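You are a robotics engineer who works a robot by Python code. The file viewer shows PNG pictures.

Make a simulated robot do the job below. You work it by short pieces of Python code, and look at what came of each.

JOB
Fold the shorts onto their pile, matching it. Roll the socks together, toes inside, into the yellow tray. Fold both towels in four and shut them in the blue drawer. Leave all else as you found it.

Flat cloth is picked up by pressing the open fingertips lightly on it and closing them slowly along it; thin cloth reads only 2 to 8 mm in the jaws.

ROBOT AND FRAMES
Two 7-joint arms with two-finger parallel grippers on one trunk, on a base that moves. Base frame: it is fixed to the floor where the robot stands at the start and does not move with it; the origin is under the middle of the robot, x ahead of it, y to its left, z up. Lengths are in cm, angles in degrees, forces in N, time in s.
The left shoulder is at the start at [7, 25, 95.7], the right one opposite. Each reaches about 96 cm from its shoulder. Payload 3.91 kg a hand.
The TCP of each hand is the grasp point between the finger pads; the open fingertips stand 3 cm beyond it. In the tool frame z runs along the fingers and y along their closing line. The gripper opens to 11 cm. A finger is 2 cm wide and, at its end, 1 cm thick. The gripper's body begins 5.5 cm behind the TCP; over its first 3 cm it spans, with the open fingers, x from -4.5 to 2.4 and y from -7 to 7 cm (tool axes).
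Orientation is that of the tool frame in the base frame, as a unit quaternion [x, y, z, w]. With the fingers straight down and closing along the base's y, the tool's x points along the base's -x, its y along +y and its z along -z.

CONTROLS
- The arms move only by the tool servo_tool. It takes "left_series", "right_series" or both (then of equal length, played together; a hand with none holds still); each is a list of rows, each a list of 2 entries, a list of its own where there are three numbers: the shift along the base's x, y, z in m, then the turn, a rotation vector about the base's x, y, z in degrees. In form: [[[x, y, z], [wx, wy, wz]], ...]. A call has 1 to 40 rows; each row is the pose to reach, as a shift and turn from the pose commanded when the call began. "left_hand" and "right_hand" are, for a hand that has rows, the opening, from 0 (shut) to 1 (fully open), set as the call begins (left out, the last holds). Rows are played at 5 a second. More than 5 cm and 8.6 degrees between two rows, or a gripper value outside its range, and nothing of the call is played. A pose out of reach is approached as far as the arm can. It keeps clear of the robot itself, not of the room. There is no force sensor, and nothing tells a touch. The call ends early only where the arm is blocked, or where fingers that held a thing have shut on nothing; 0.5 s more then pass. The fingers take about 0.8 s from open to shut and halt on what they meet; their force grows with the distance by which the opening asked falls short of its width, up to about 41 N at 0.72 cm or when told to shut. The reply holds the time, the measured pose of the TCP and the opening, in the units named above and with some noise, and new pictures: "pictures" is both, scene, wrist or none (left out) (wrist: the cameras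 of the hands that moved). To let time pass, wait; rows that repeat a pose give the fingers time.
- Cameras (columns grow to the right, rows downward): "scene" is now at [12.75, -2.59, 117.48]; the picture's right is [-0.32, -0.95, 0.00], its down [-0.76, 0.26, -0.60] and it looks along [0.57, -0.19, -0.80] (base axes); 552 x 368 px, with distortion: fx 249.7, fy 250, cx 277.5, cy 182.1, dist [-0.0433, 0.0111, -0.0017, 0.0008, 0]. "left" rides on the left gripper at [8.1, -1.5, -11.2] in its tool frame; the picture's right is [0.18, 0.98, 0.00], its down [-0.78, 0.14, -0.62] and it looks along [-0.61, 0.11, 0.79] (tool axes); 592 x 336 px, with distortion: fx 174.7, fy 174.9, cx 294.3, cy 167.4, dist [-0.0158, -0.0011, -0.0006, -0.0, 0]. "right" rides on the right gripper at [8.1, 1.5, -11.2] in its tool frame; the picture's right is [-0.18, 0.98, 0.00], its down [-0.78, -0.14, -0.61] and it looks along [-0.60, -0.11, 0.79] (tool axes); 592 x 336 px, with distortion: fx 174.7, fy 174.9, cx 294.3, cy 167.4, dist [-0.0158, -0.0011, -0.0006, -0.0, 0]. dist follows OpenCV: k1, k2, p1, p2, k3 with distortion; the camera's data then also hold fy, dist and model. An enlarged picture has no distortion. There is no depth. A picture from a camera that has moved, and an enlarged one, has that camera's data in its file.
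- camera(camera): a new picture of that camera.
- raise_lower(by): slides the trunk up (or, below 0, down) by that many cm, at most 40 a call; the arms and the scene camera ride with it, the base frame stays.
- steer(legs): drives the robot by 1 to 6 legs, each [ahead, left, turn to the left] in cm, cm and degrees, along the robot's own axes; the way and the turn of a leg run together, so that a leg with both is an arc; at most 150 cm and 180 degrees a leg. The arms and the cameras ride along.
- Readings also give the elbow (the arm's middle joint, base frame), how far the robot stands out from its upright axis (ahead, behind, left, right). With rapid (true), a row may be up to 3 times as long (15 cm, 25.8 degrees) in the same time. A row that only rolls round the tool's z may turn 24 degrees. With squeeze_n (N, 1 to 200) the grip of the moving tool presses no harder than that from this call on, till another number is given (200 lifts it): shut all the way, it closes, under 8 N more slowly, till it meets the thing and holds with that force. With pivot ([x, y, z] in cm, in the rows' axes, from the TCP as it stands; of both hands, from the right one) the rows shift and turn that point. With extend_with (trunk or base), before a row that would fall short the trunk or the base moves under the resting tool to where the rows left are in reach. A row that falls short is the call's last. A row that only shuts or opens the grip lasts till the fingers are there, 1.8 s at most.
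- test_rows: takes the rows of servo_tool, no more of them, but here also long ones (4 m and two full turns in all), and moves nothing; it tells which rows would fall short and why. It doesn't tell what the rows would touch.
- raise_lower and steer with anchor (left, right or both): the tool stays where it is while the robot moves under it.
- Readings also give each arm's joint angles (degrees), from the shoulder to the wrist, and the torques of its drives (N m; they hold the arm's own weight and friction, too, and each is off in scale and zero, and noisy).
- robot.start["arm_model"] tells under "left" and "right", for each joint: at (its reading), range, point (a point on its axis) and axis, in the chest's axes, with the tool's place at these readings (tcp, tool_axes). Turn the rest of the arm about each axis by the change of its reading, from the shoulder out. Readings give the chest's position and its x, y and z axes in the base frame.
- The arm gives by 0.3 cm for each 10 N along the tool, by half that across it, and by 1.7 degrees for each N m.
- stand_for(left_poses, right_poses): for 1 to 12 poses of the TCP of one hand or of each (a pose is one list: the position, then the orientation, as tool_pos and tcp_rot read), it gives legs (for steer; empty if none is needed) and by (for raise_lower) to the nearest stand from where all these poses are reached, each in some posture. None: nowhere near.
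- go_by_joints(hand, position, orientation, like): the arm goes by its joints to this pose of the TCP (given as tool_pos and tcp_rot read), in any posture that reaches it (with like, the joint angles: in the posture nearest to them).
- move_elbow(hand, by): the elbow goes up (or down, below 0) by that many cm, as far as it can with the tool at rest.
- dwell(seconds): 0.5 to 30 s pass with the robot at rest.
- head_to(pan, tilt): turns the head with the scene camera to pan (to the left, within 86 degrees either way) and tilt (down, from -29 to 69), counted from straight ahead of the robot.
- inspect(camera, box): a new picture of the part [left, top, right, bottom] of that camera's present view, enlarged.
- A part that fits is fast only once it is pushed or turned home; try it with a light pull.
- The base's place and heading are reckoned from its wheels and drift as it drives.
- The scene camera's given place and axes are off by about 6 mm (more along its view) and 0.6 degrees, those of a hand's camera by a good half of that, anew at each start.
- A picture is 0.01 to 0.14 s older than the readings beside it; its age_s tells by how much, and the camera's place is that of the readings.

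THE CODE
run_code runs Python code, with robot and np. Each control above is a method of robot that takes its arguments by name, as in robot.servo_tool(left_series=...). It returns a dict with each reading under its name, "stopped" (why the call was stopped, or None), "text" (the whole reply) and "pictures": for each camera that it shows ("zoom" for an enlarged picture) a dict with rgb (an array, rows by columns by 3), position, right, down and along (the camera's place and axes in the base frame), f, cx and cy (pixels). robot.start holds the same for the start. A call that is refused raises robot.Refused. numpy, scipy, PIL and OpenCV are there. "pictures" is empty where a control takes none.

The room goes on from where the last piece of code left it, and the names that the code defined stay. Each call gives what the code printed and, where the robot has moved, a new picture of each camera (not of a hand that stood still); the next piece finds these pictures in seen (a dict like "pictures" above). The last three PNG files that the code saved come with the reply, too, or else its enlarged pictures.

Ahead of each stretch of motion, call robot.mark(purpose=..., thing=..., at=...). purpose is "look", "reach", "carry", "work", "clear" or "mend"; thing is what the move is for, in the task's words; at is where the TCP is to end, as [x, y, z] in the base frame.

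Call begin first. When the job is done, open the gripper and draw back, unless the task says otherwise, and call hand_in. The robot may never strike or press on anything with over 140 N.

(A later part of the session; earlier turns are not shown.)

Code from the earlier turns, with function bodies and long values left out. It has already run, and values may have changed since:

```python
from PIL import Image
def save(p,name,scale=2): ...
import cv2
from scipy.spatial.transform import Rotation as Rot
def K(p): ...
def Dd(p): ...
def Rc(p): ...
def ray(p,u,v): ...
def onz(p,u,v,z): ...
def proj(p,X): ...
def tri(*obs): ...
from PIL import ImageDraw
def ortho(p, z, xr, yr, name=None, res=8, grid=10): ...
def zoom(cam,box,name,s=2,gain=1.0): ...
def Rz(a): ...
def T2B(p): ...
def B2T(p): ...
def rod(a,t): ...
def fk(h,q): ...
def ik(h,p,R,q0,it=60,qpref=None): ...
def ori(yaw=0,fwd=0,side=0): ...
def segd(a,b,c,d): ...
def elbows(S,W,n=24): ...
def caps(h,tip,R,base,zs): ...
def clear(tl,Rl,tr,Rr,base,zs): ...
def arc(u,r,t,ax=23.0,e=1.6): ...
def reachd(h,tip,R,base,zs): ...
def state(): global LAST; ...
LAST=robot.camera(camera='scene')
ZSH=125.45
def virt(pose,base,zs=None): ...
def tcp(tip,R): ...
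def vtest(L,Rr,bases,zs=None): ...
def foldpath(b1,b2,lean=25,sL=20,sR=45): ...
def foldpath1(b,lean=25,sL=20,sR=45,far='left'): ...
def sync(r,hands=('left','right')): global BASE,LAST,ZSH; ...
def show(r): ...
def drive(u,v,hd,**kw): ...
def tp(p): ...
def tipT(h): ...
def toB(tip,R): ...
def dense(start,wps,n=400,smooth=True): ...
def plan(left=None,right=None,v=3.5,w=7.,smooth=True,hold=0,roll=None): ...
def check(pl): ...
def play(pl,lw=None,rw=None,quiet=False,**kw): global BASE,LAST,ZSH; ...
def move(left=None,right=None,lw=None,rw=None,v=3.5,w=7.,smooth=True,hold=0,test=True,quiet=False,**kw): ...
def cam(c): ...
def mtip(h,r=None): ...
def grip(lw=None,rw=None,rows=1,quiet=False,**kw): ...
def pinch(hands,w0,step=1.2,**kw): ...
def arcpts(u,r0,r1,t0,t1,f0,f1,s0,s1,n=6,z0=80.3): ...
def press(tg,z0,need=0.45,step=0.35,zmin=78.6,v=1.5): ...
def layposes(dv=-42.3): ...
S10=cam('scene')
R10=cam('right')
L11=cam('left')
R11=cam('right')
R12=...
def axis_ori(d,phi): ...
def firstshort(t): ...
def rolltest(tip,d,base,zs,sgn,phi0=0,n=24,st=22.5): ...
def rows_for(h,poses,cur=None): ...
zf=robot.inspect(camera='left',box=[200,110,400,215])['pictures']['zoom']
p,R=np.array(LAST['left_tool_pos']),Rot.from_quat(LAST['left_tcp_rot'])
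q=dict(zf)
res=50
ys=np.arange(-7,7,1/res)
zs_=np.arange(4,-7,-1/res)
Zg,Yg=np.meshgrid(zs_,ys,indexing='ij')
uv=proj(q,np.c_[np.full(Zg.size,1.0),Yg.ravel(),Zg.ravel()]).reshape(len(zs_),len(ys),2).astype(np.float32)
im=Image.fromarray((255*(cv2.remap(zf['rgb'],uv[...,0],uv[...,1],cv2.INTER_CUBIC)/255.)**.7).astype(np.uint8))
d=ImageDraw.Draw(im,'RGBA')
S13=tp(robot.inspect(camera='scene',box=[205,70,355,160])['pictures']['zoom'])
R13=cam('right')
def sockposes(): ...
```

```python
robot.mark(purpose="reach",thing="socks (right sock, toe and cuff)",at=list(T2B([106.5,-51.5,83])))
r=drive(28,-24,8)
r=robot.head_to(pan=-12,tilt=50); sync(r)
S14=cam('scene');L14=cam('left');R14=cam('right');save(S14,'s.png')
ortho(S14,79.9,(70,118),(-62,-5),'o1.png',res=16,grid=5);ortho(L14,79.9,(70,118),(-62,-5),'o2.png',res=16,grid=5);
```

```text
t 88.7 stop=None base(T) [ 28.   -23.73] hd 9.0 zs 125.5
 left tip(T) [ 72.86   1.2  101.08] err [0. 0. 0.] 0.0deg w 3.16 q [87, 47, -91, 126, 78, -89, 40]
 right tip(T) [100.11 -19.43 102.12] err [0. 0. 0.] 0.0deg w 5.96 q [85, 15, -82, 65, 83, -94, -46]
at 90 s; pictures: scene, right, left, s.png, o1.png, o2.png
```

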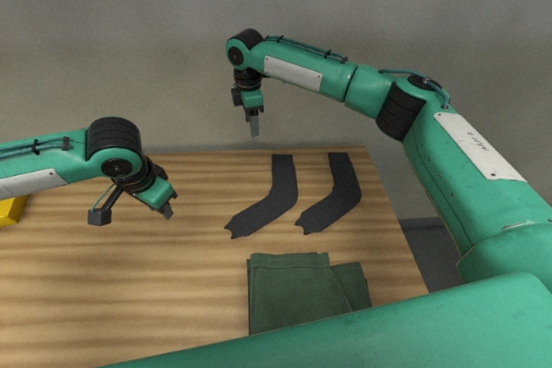

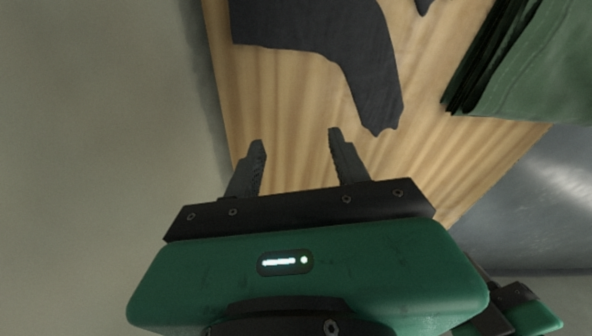

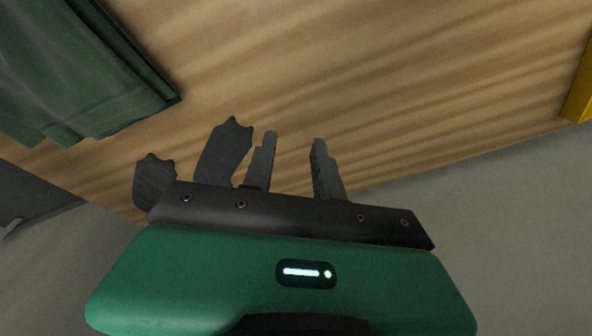

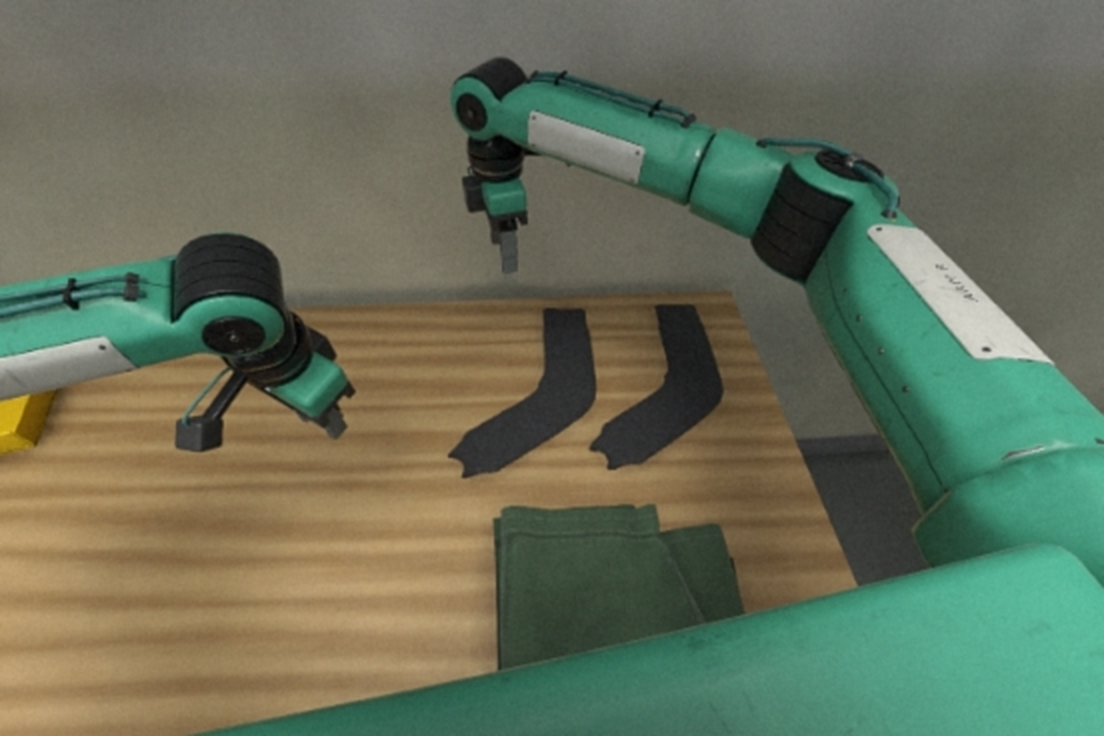

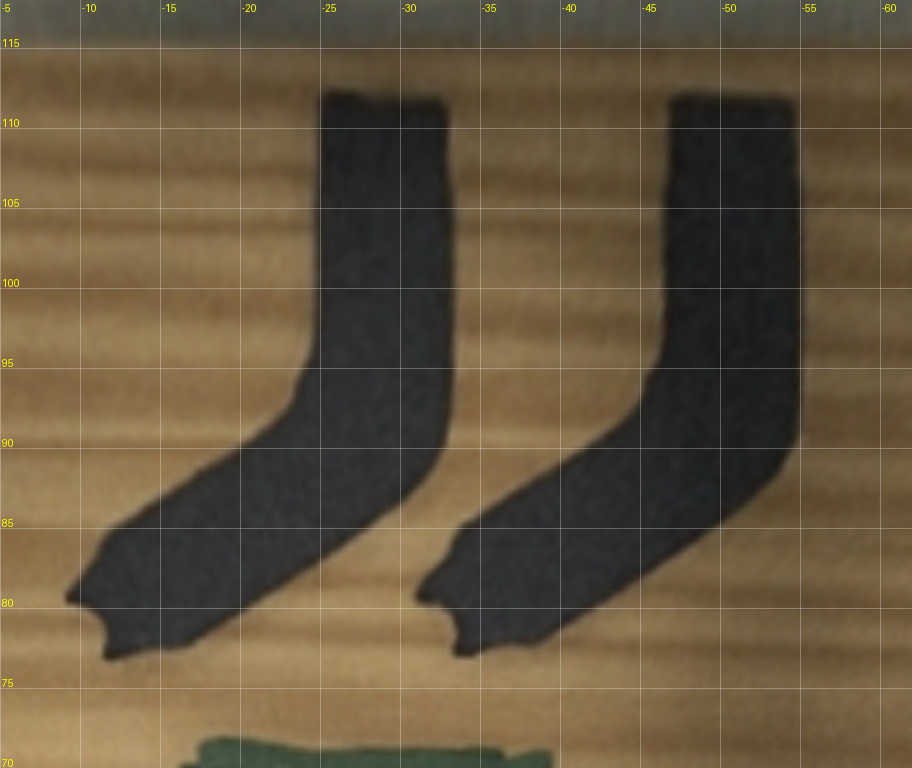

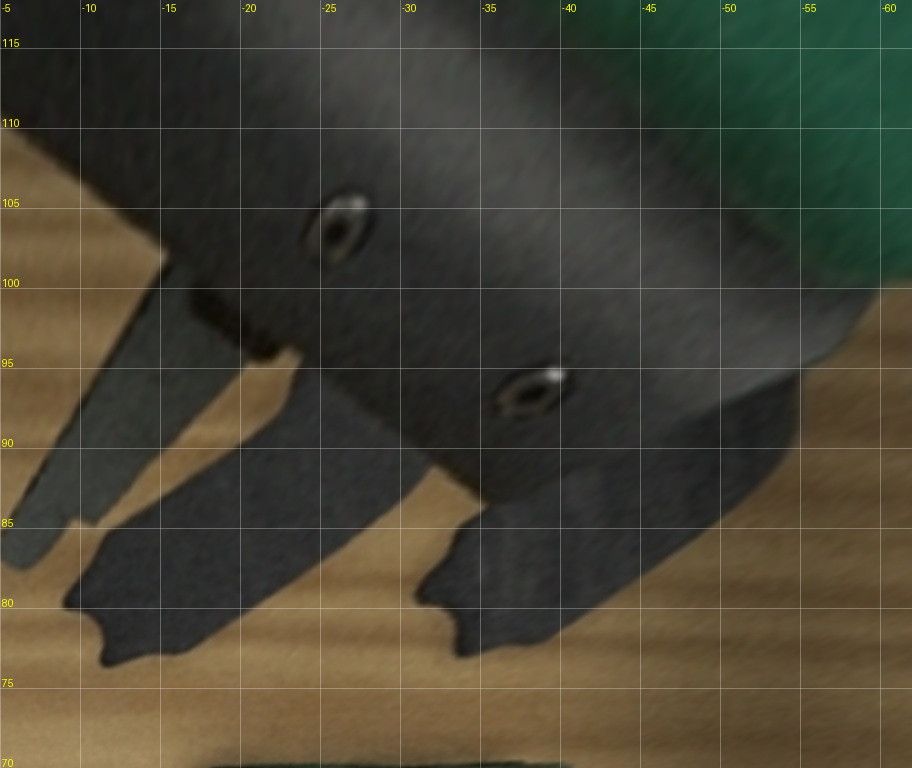

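```python
r=move(left=[([80,-28,94],ori(-55)),([81.5,-36.3,83],ori(-58))],right=[([105,-46,93],ori(92)),([107,-50.0,83],ori(90))],lw=4.8,rw=5,v=4)
L15=cam('left');R15=cam('right')
ortho(R15,80.0,(92,120),(-62,-35),'o1.png',res=24,grid=2);ortho(L15,80.3,(70,95),(-52,-22),'o2.png',res=24,grid=2);
```

```text
t 93.7 stop=None base(T) [ 28.   -23.73] hd 9.0 zs 125.5
 left tip(T) [ 81.51 -36.5   83.  ] err [ 0.02 -0.21  0.  ] 0.4deg w 4.76 q [72, -12, -99, 68, 75, -79, 16]
 right tip(T) [106.95 -49.97  82.99] err [-0.06  0.02 -0.01] 0.3deg w 4.96 q [70, 36, -83, 54, 80, -76, -63]
at 94 s; pictures: scene, right, left, o1.png, o2.png
```

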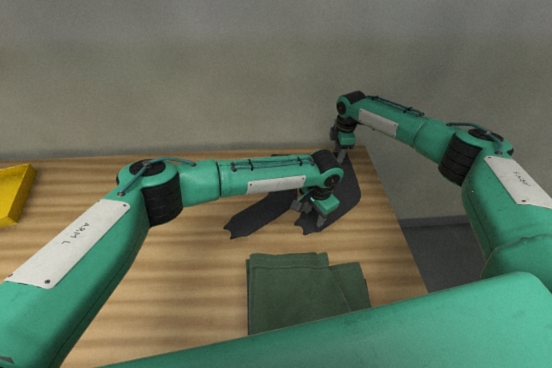

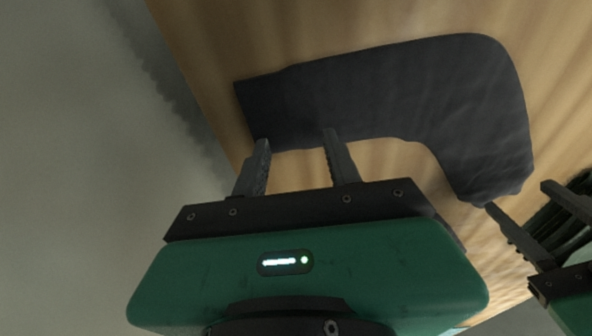

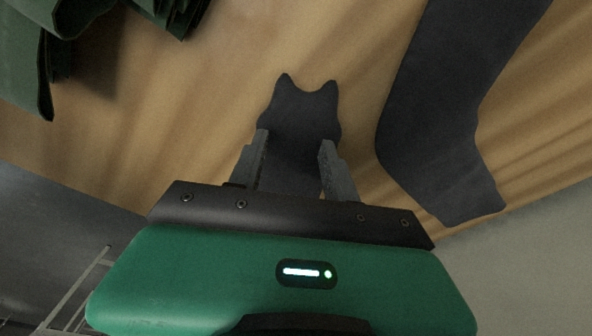

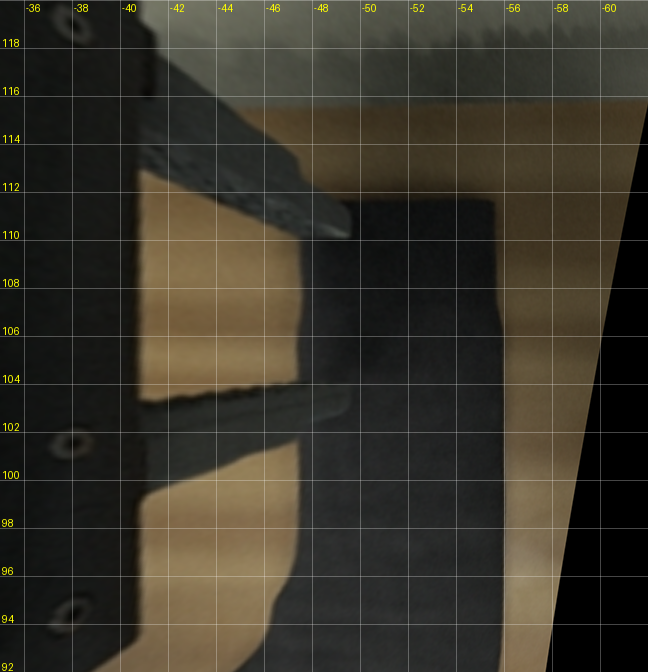

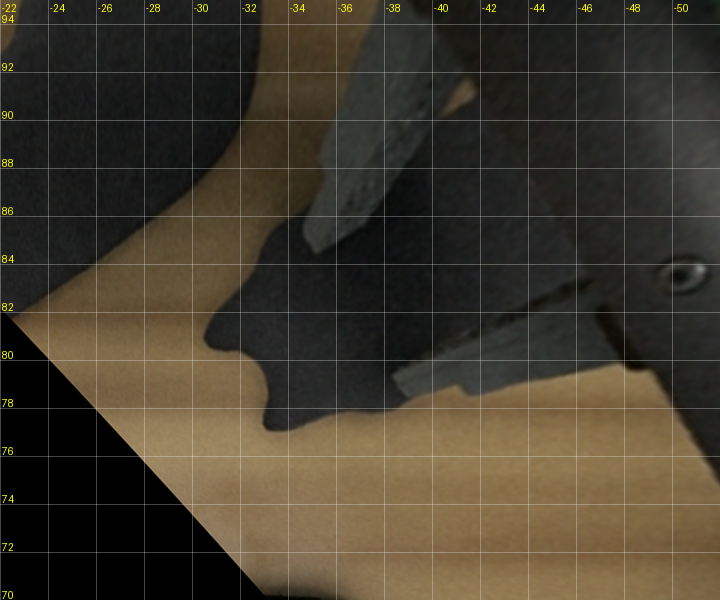

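```python
r=press({'right':(107.6,-50.7,ori(90))},{'right':79.6})
robot.mark(purpose="work",thing="socks (pinch the right sock)",at=list(T2B([107.6,-50.7,83])))
r=grip(rw=0,squeeze_n=7.5); r=grip(rw=0,squeeze_n=25)
L15=cam('left');ortho(L15,80.3,(70,95),(-52,-22),'o2.png',res=24,grid=2);b=zoom('right',[180,20,560,220],'r.png',1.8,1.6)
```

```text
right cmd 79.60 at 79.87 lag 0.27 [25.38, 6.47, 5.05, 1.26]
right cmd 79.30 at 79.85 lag 0.55 [21.75, 5.31, 3.6, 0.81]
t 98.6 stop=None base(T) [ 28.   -23.73] hd 9.0 zs 125.5
 left tip(T) [ 81.42 -36.5   83.03] err [-0.06 -0.21  0.03] 0.4deg w 4.76 q [72, -12, -99, 68, 75, -79, 15]
 right tip(T) [107.69 -50.66  79.84] err [0.09 0.04 0.54] 0.2deg w 0.40 q [68, 32, -82, 46, 79, -74, -68]
t 99.2 stop=None base(T) [ 28.   -23.73] hd 9.0 zs 125.5
 left tip(T) [ 81.43 -36.51  83.01] err [-0.06 -0.22  0.01] 0.4deg w 4.76 q [72, -12, -99, 68, 75, -79, 15]
 right tip(T) [107.68 -50.66  79.84] err [0.07 0.03 0.54] 0.3deg w 0.40 q [68, 33, -82, 46, 79, -74, -67]
at 99 s; pictures: scene, right, o2.png, r.png
```

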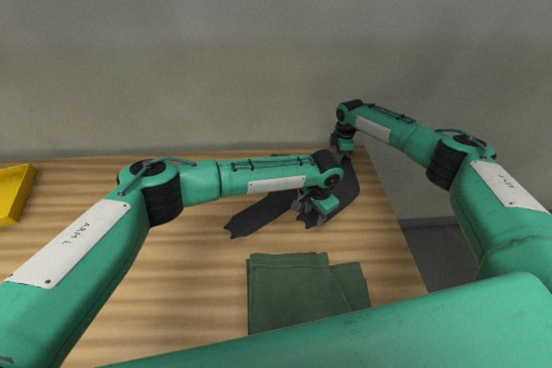

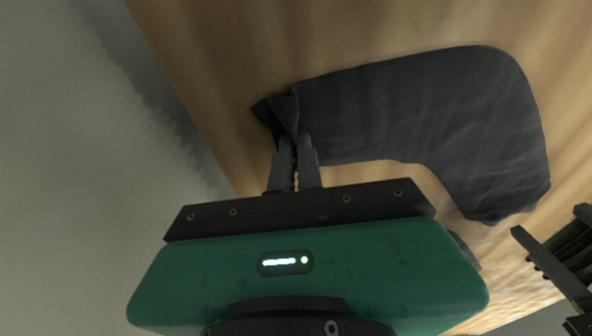

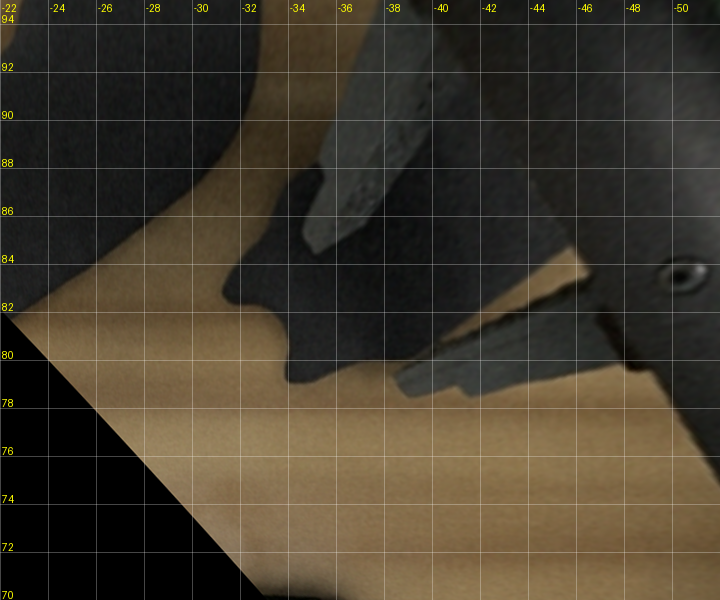

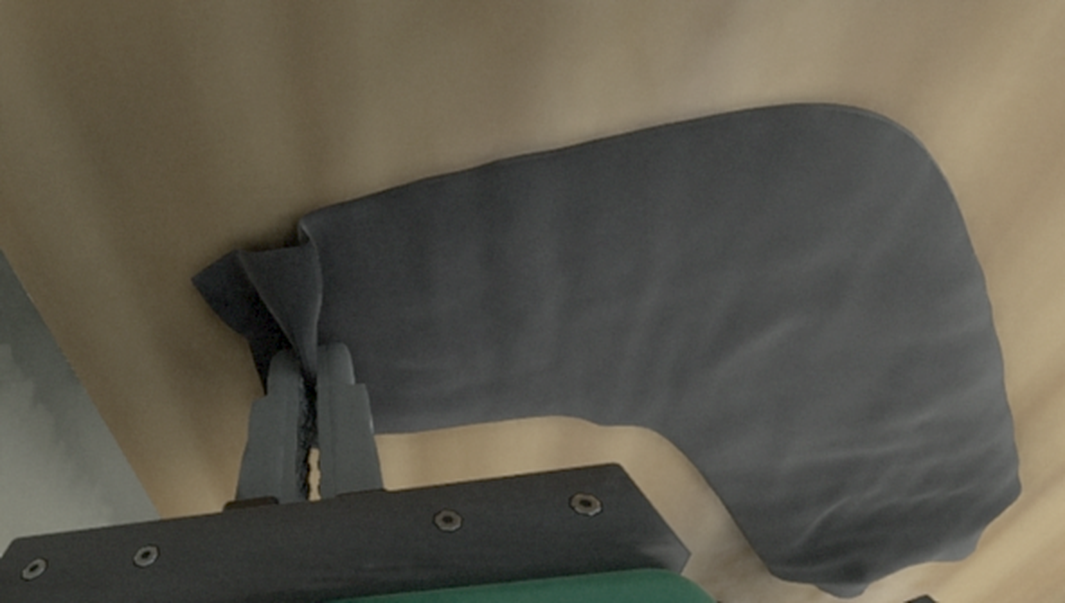

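```python
r=move(left=[([83.5,-36.7,81.6],ori(-58))],v=2.5,quiet=True)
r=press({'left':(83.6,-36.7,ori(-58))},{'left':79.9})
r=grip(lw=0,squeeze_n=7.5); r=grip(lw=0,squeeze_n=25)
if r['left_gripper_width']>0.15:
    robot.mark(purpose="carry",thing="right sock onto the left sock",at=list(T2B([105.6,-28.9,84])))
    r=move(left=[([83.3,-36.4,89],ori(-58)),([82,-24,91.5],ori(-58))],right=[([107.2,-50.4,88.5],ori(90)),([106,-38.6,91],ori(90))],v=2.5)
S16=cam('scene');save(S16,'s.png');a=zoom('left',[150,20,592,270],'l.png',1.8,1.6);b=zoom('right',[150,0,592,250],'r.png',1.8,1.6)
```

```text
left cmd 79.90 at 80.30 lag 0.40 [18.08, -5.35, 4.73, 2.52]
left cmd 79.73 at 80.29 lag 0.56 [16.23, -6.08, 4.15, 1.34]
t 104.3 stop=None base(T) [ 28.   -23.73] hd 9.0 zs 125.5
 left tip(T) [ 83.58 -37.    80.29] err [-0.03 -0.31  0.56] 0.4deg w 0.44 q [70, -15, -100, 59, 75, -76, 10]
 right tip(T) [107.65 -50.66  79.85] err [0.04 0.03 0.55] 0.4deg w 0.40 q [68, 33, -82, 46, 79, -74, -67]
t 104.8 stop=None base(T) [ 28.   -23.73] hd 9.0 zs 125.5
 left tip(T) [ 83.6  -36.98  80.3 ] err [-0.02 -0.27  0.57] 0.4deg w 0.32 q [70, -14, -100, 60, 75, -76, 10]
 right tip(T) [107.65 -50.66  79.85] err [0.04 0.03 0.55] 0.4deg w 0.40 q [68, 33, -82, 46, 79, -74, -67]
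t 107.8 stop=None base(T) [ 28.   -23.73] hd 9.0 zs 125.4
 left tip(T) [ 81.98 -24.15  91.52] err [-0.02 -0.16  0.02] 0.3deg w 0.36 q [80, 7, -95, 89, 80, -84, 16]
 right tip(T) [105.99 -38.56  91.02] err [-0.    0.04  0.02] 0.2deg w 0.40 q [76, 30, -83, 61, 80, -84, -50]
at 108 s; pictures: scene, right, left, s.png, l.png, r.png
```

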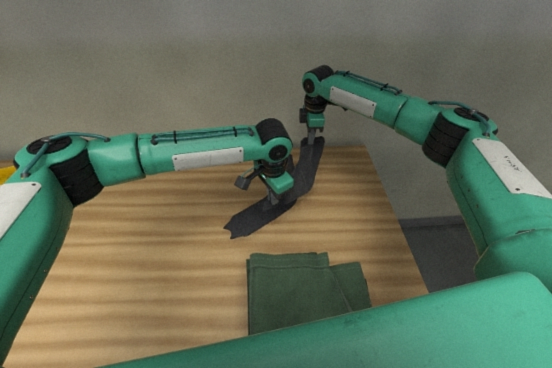

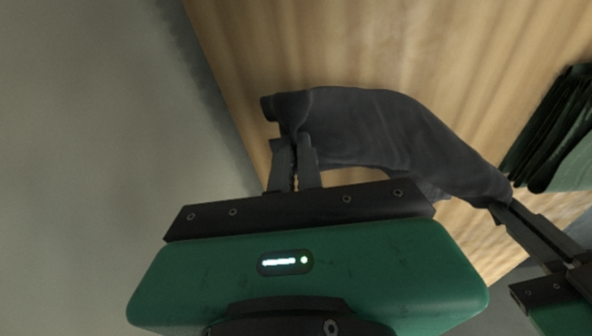

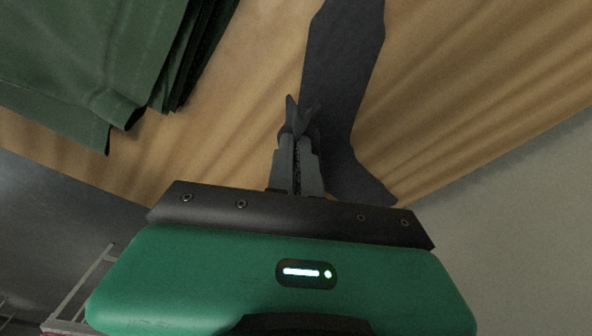

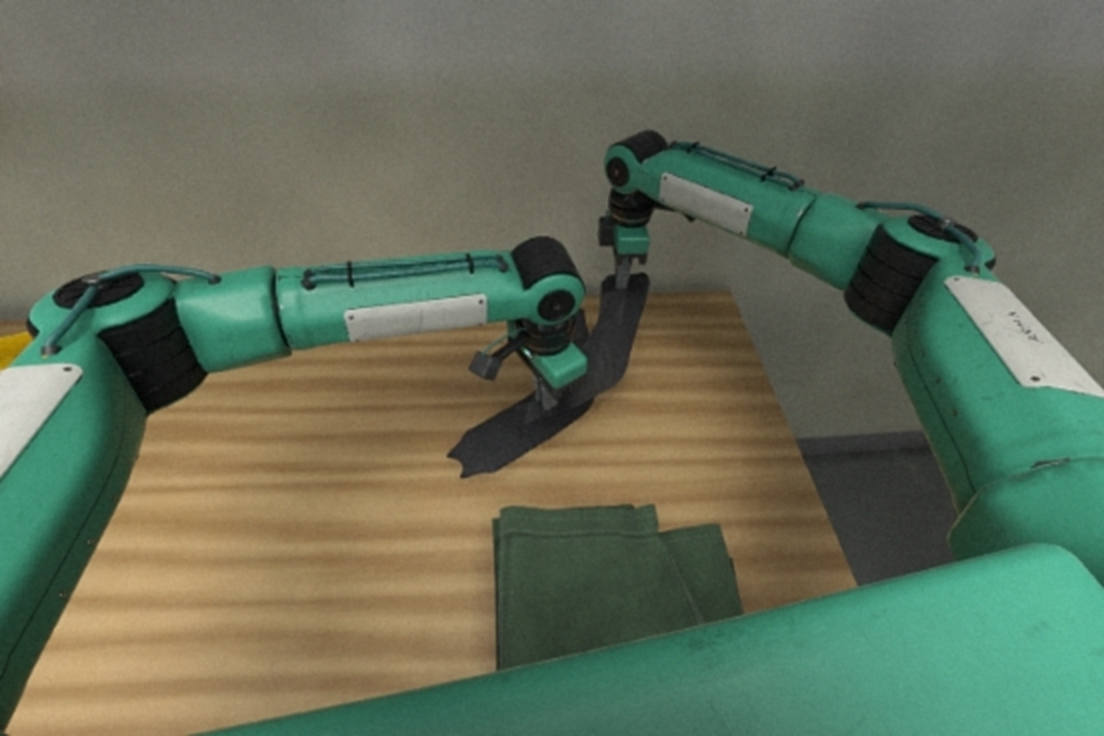

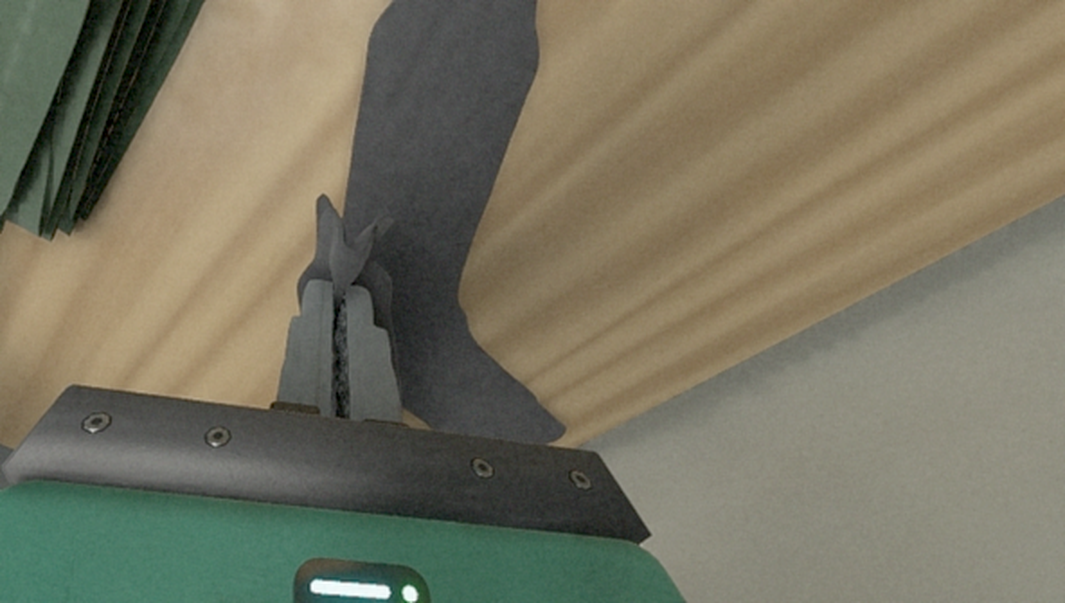

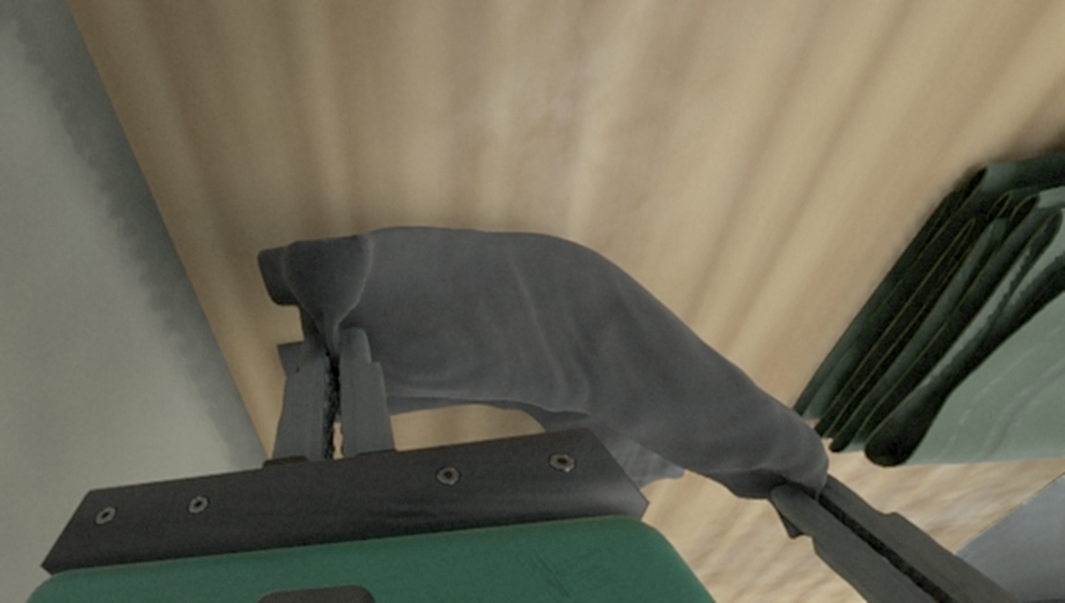

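```python
r=move(left=[([81.2,-18.5,88.5],ori(-58)),([81.6,-14.1,81.3],ori(-58))],right=[([105.2,-33,88],ori(90)),([105.7,-28.9,80.9],ori(90))],v=2.2,smooth=.45)
a=zoom('left',[150,20,592,270],'l.png',1.8,1.6);b=zoom('right',[150,0,592,250],'r.png',1.8,1.6);c=zoom('scene',[195,130,335,250],'s.png',1.8,1.6)
```

```text
t 110.5 stop=None base(T) [ 28.   -23.73] hd 9.0 zs 125.5
 left tip(T) [ 81.61 -14.18  81.33] err [ 0.02 -0.09  0.03] 0.2deg w 0.36 q [72, 18, -100, 91, 72, -75, 10]
 right tip(T) [105.62 -28.79  80.97] err [-0.08  0.11  0.07] 0.2deg w 0.40 q [70, 15, -84, 46, 75, -77, -50]
at 111 s; pictures: scene, right, left, l.png, r.png, s.png
```

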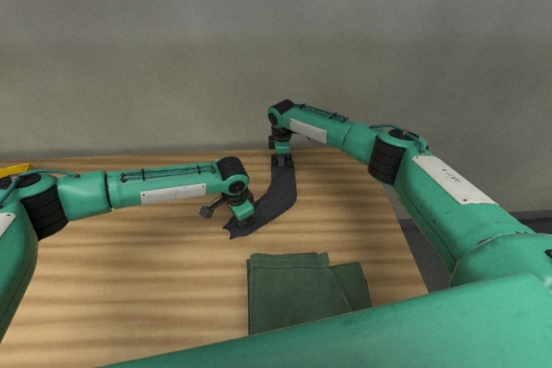

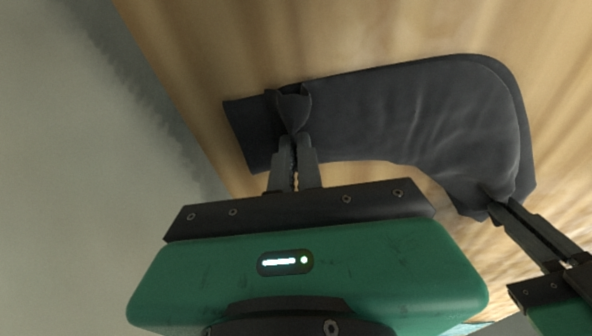

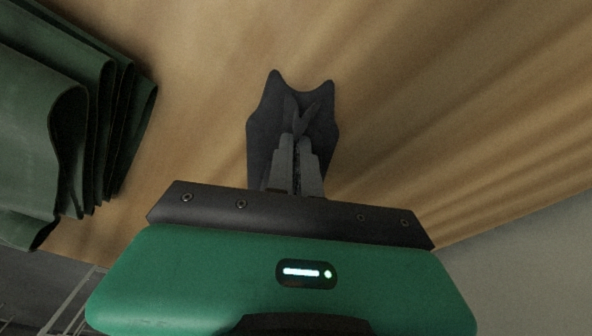

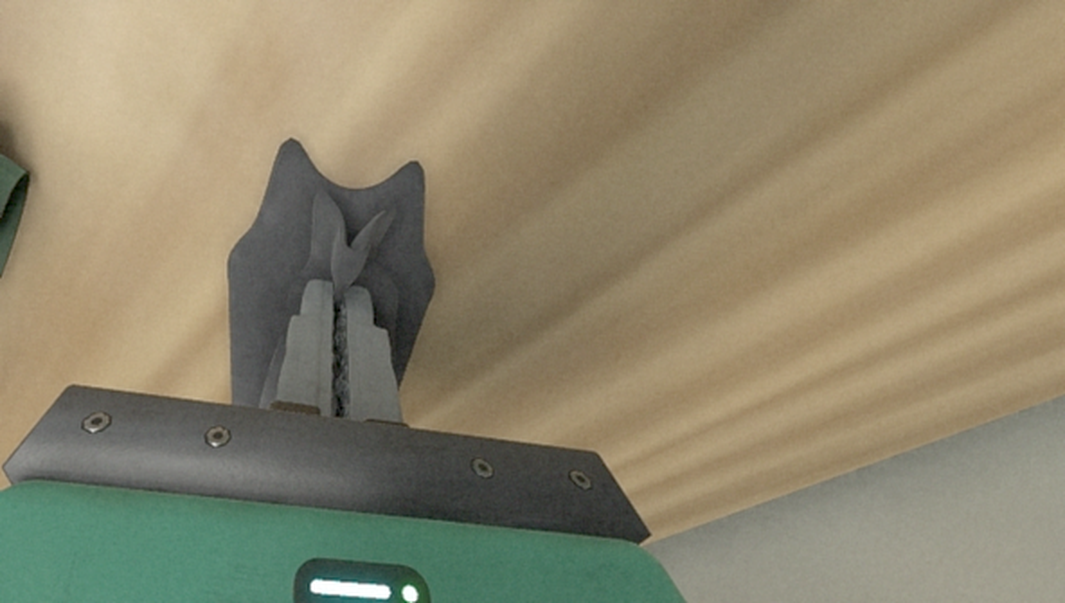

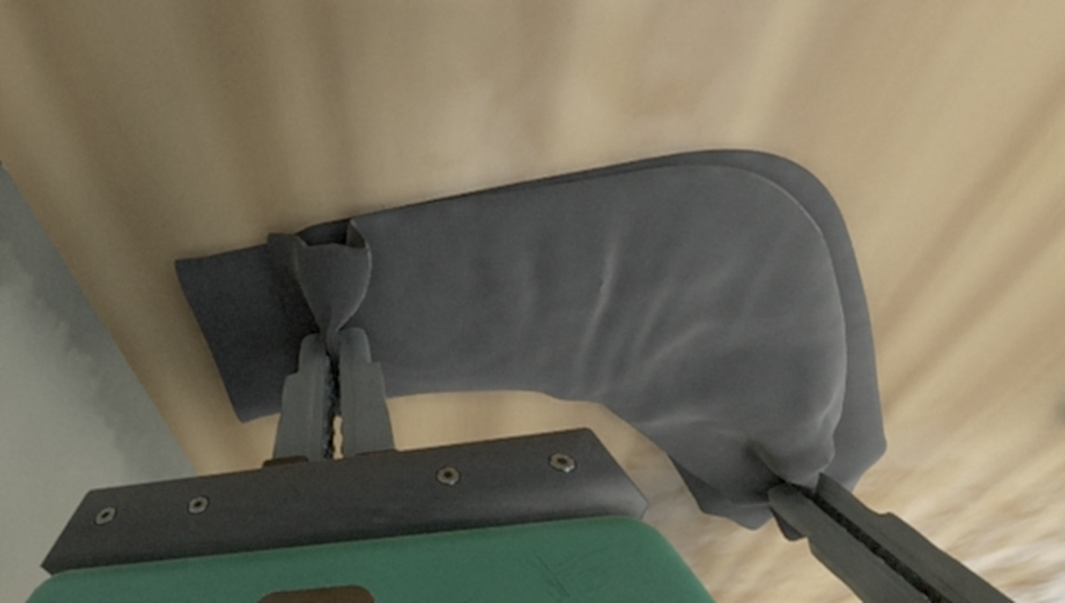

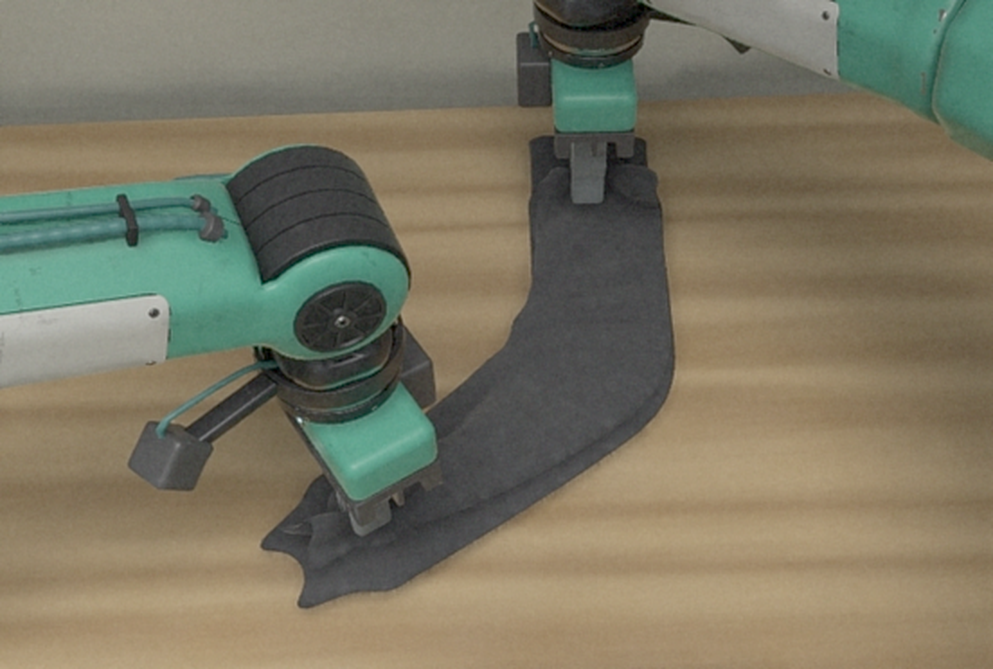

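```python
robot.mark(purpose="clear",thing="socks (let go of toe and cuff)",at=list(T2B([78,5,97])))
r=move(left=[([81.6,-14.1,81.0],ori(-58))],right=[([107.6,-28.9,80.9],ori(90))],lw=5.5,rw=5.4,hold=2,v=1,squeeze_n=200,test=False)
r=move(left=[([81.4,-13.5,86],ori(-58)),([80,-2,96],ori(-50,0,-15))],v=3.5)
a=zoom('left',[100,20,542,270],'l.png',1.8,1.6);b=zoom('right',[150,0,592,250],'r.png',1.8,1.6);c=zoom('scene',[195,130,335,250],'s.png',1.8,1.6)
```

```text
t 112.0 stop=None base(T) [ 28.   -23.73] hd 9.0 zs 125.5
 left tip(T) [ 81.62 -14.2   81.03] err [ 0.02 -0.11  0.03] 0.3deg w 5.52 q [72, 18, -100, 90, 72, -75, 9]
 right tip(T) [107.58 -28.86  80.9 ] err [-0.01  0.03  0.  ] 0.3deg w 5.40 q [70, 12, -83, 37, 76, -76, -55]
t 114.5 stop=None base(T) [ 28.   -23.73] hd 9.0 zs 125.5
 left tip(T) [79.97 -2.11 95.93] err [-0.02 -0.12 -0.07] 0.3deg w 5.52 q [79, 44, -88, 107, 90, -75, 3]
 right tip(T) [107.53 -28.82  80.87] err [-0.05  0.09 -0.03] 0.3deg w 5.40 q [71, 12, -85, 37, 78, -76, -55]
at 115 s; pictures: scene, right, left, l.png, r.png, s.png
```

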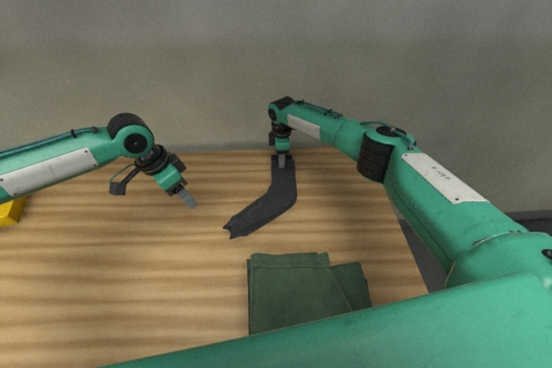

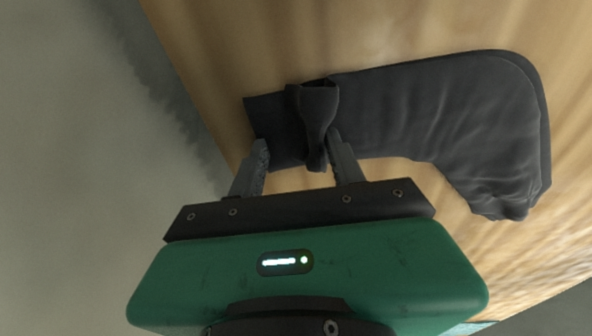

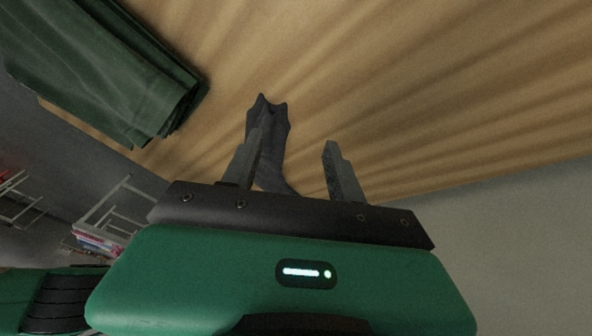

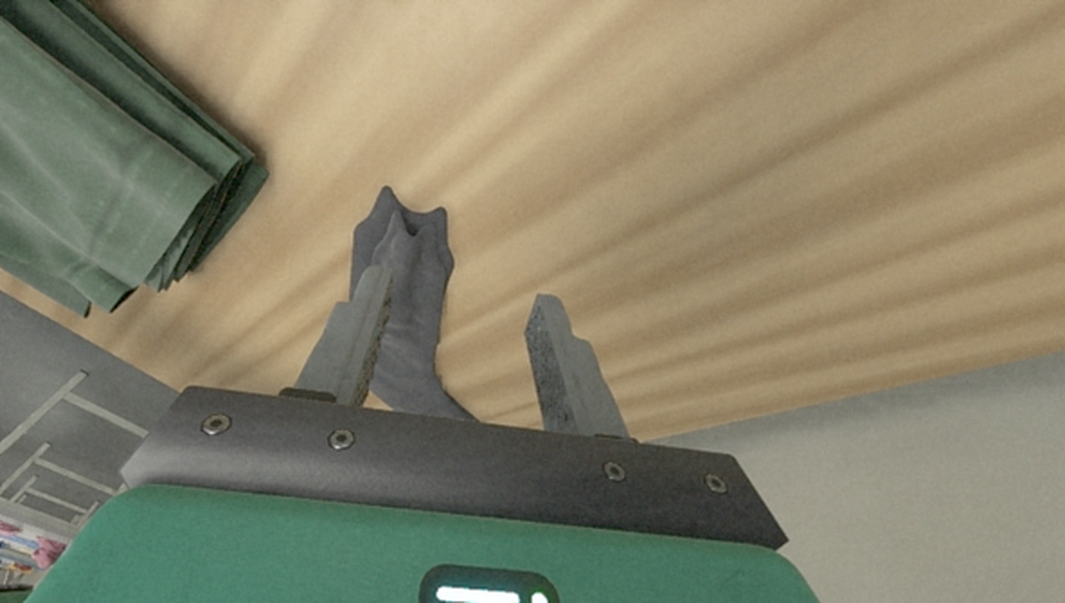

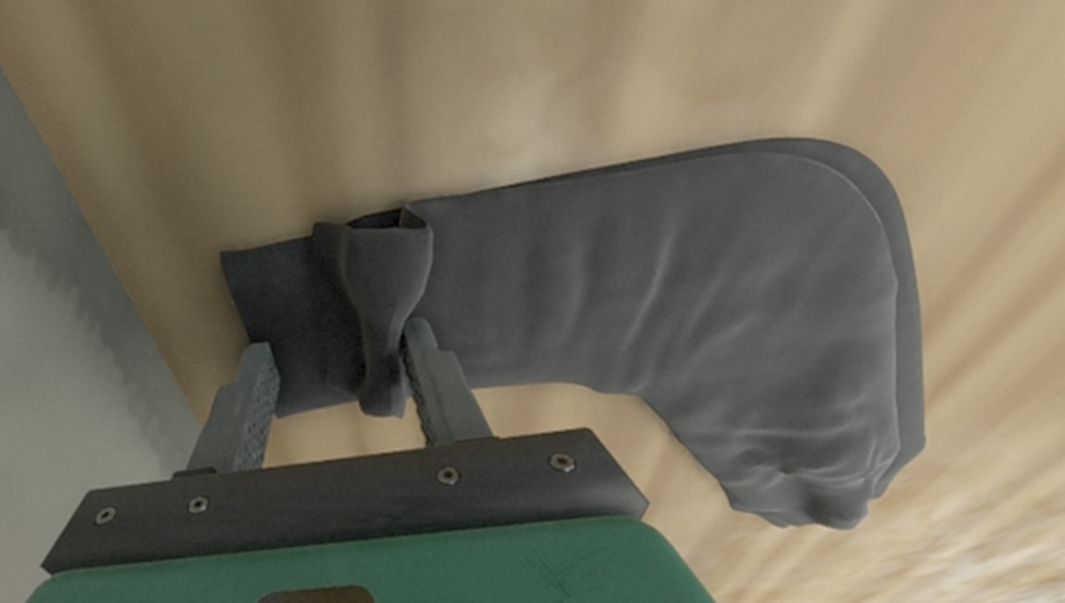

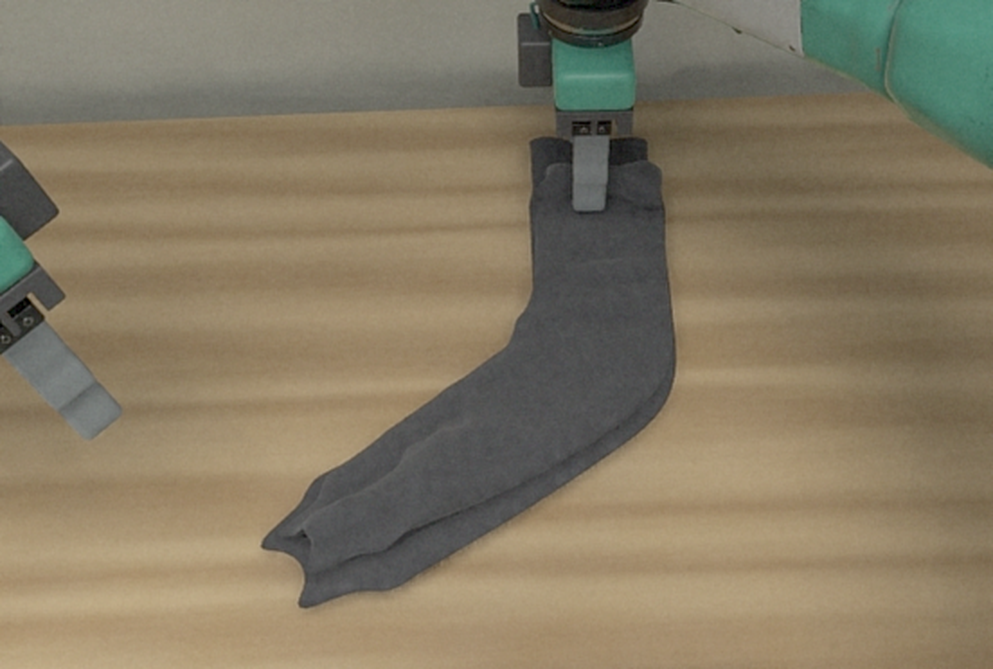

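```python
robot.mark(purpose="reach",thing="socks (both cuffs)",at=list(T2B([107.3,-28.7,83])))
r=press({'right':(107.3,-28.7,ori(90,-2.5))},{'right':79.45},need=0.5)
b=zoom('right',[200,50,400,200],'r0.png',1.5,1.7)
r=grip(rw=0,squeeze_n=7.5); r=grip(rw=0,squeeze_n=25)
b=zoom('right',[200,50,400,200],'r.png',1.5,1.7)
```

```text
right cmd 79.45 at 79.88 lag 0.43 [25.99, 0.65, 2.73, 1.35]
right cmd 79.26 at 79.87 lag 0.61 [23.24, 1.16, 2.74, 1.12]
t 119.2 stop=None base(T) [ 28.   -23.73] hd 9.0 zs 125.5
 left tip(T) [79.89 -2.09 96.06] err [-0.1  -0.1   0.06] 0.3deg w 5.52 q [79, 44, -88, 107, 90, -75, 3]
 right tip(T) [107.33 -28.45  79.87] err [0.03 0.24 0.61] 0.3deg w 0.88 q [70, 8, -84, 29, 79, -77, -59]
t 119.5 stop=None base(T) [ 28.   -23.73] hd 9.0 zs 125.5
 left tip(T) [79.91 -2.08 96.04] err [-0.08 -0.09  0.04] 0.3deg w 5.52 q [79, 44, -88, 107, 90, -75, 3]
 right tip(T) [107.35 -28.46  79.87] err [0.05 0.23 0.61] 0.3deg w 0.68 q [70, 8, -84, 30, 79, -77, -59]
at 120 s; pictures: scene, right, r0.png, r.png
```

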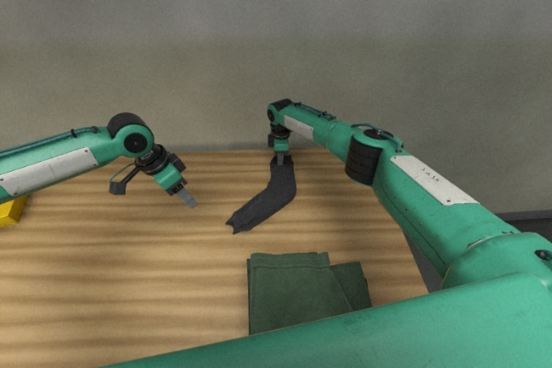

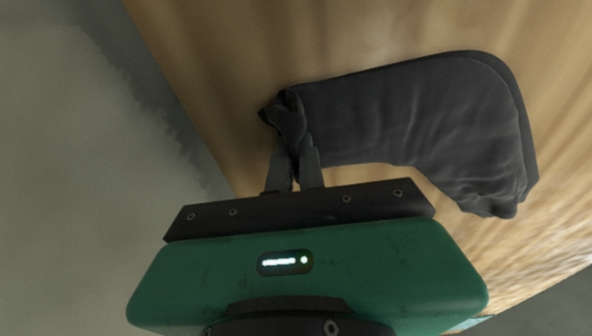

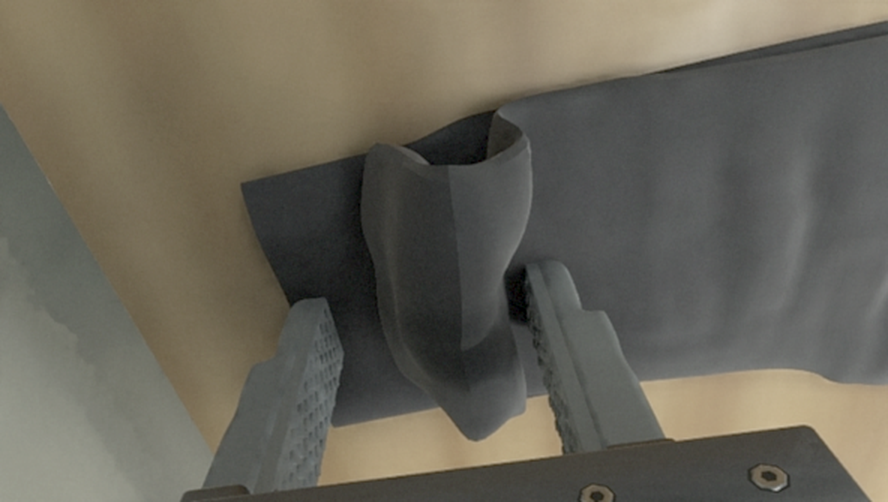

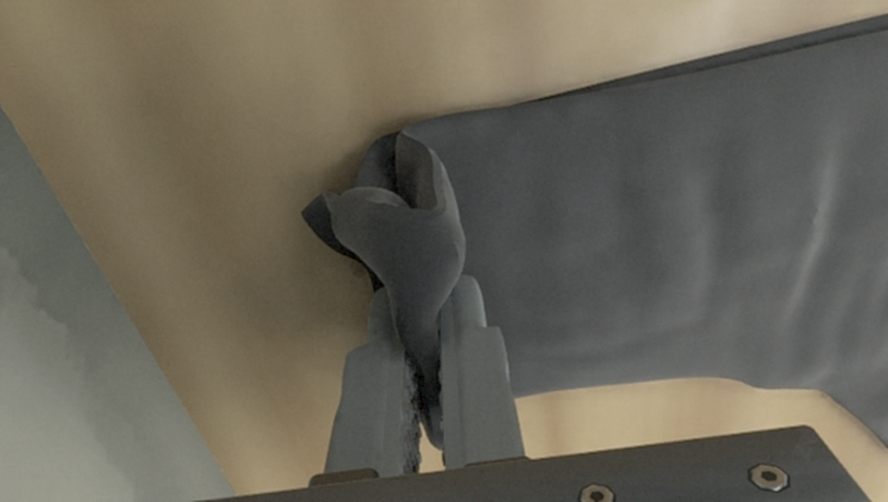

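```python
def hori(beta,lean):   # helper: closing line turned by beta, fingers leaning away from the robot along it
    return Rz(beta)*ori(90,lean)
def dvec(beta,tilt=0):
    return Rz(beta).apply([0,-np.cos(np.radians(tilt)),-np.sin(np.radians(tilt))])
for zs in (None,133):
  for b in ((15,25,0),):
    z0=ZSH if zs is None else zs
    for beta in (20,30):
        S=np.array([b[0]+7,b[1]+25,z0]);dz=101-z0;rr=np.sqrt(40.05**2-dz**2);az=np.radians(35)
        tip=S+[rr*np.cos(az),rr*np.sin(az),dz]+59.05*dvec(beta); n=Rz(beta).apply([1,0,0])
        toe=tip-4*dvec(beta)+[0,0,-8]
        Rr=[tcp(toe+11*dvec(beta)+[0,0,32],hori(beta,25))]*3+[tcp(tip-4*dvec(beta)+21*n+[0,0,21],hori(beta,10))]*17
        L=[tcp(toe-8*dvec(beta,35),axis_ori(dvec(beta,35),0)),tcp(toe+3*dvec(beta,35),axis_ori(dvec(beta,35),0)),tcp(tip,axis_ori(dvec(beta),0))]+[tcp(tip,axis_ori(dvec(beta),22.5*k)) for k in range(17)]
        try: print(zs,beta,tip,vtest(L,Rr,[b]*20,zs)[:300])
        except Exception as e: print(e)
```

```text
None 20 [ 68.16  12.69 101.  ] every row is in reach
None 30 [ 77.48  17.04 101.  ] every row is in reach
133 20 [ 61.92   8.32 101.  ] every row is in reach
133 30 [ 71.25  12.67 101.  ] every row is in reach
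at 120 s; pictures: scene
```

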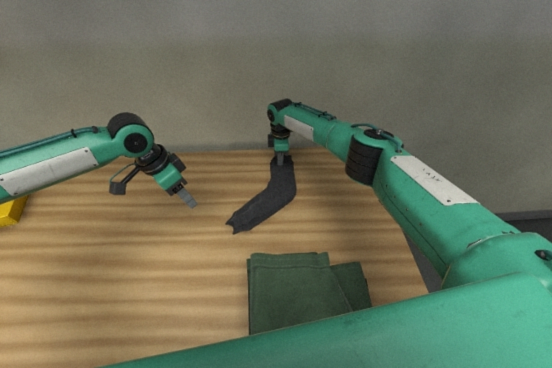

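```python
robot.mark(purpose="carry",thing="socks (hang them by the cuffs)",at=list(T2B([70.5,6,127])))
r=move(right=[([103,-28,93],hori(3,5)),([93,-28,108],hori(12,15)),([85.8,-33.8,125],hori(29,25))],
       left=[([78,-1,99],ori(-56,8,-25)),([76,-4,102],axis_ori(dvec(29,45),0)),([73,-8,104],axis_ori(dvec(29,35),0))],v=3,smooth=.49)
S17=cam('scene');save(S17,'s0.png')
if r['right_gripper_width']>0.5: r=drive(15,25,0)
S17=cam('scene');save(S17,'s.png');L17=cam('left');save(L17,'l.png')
```

```text
t 128.2 stop=None base(T) [ 28.   -23.73] hd 9.0 zs 125.5
 left tip(T) [ 72.97  -8.14 104.02] err [-0.02 -0.13  0.02] 0.3deg w 5.52 q [39, 56, -48, 133, 74, -50, 172]
 right tip(T) [ 85.77 -33.87 124.99] err [-0.03 -0.06 -0.01] 0.3deg w 0.60 q [99, 48, -68, 116, 89, -96, -42]
t 131.8 stop=None base(T) [15.84 25.66] hd 0.0 zs 125.5
 left tip(T) [ 62.56  34.56 104.03] err [0. 0. 0.] 0.0deg w 5.52 q [39, 56, -48, 133, 74, -50, 172]
 right tip(T) [ 71.19   7.12 124.97] err [0. 0. 0.] 0.0deg w 0.60 q [99, 48, -68, 116, 89, -96, -42]
at 132 s; pictures: scene, right, left, s0.png, s.png, l.png
```

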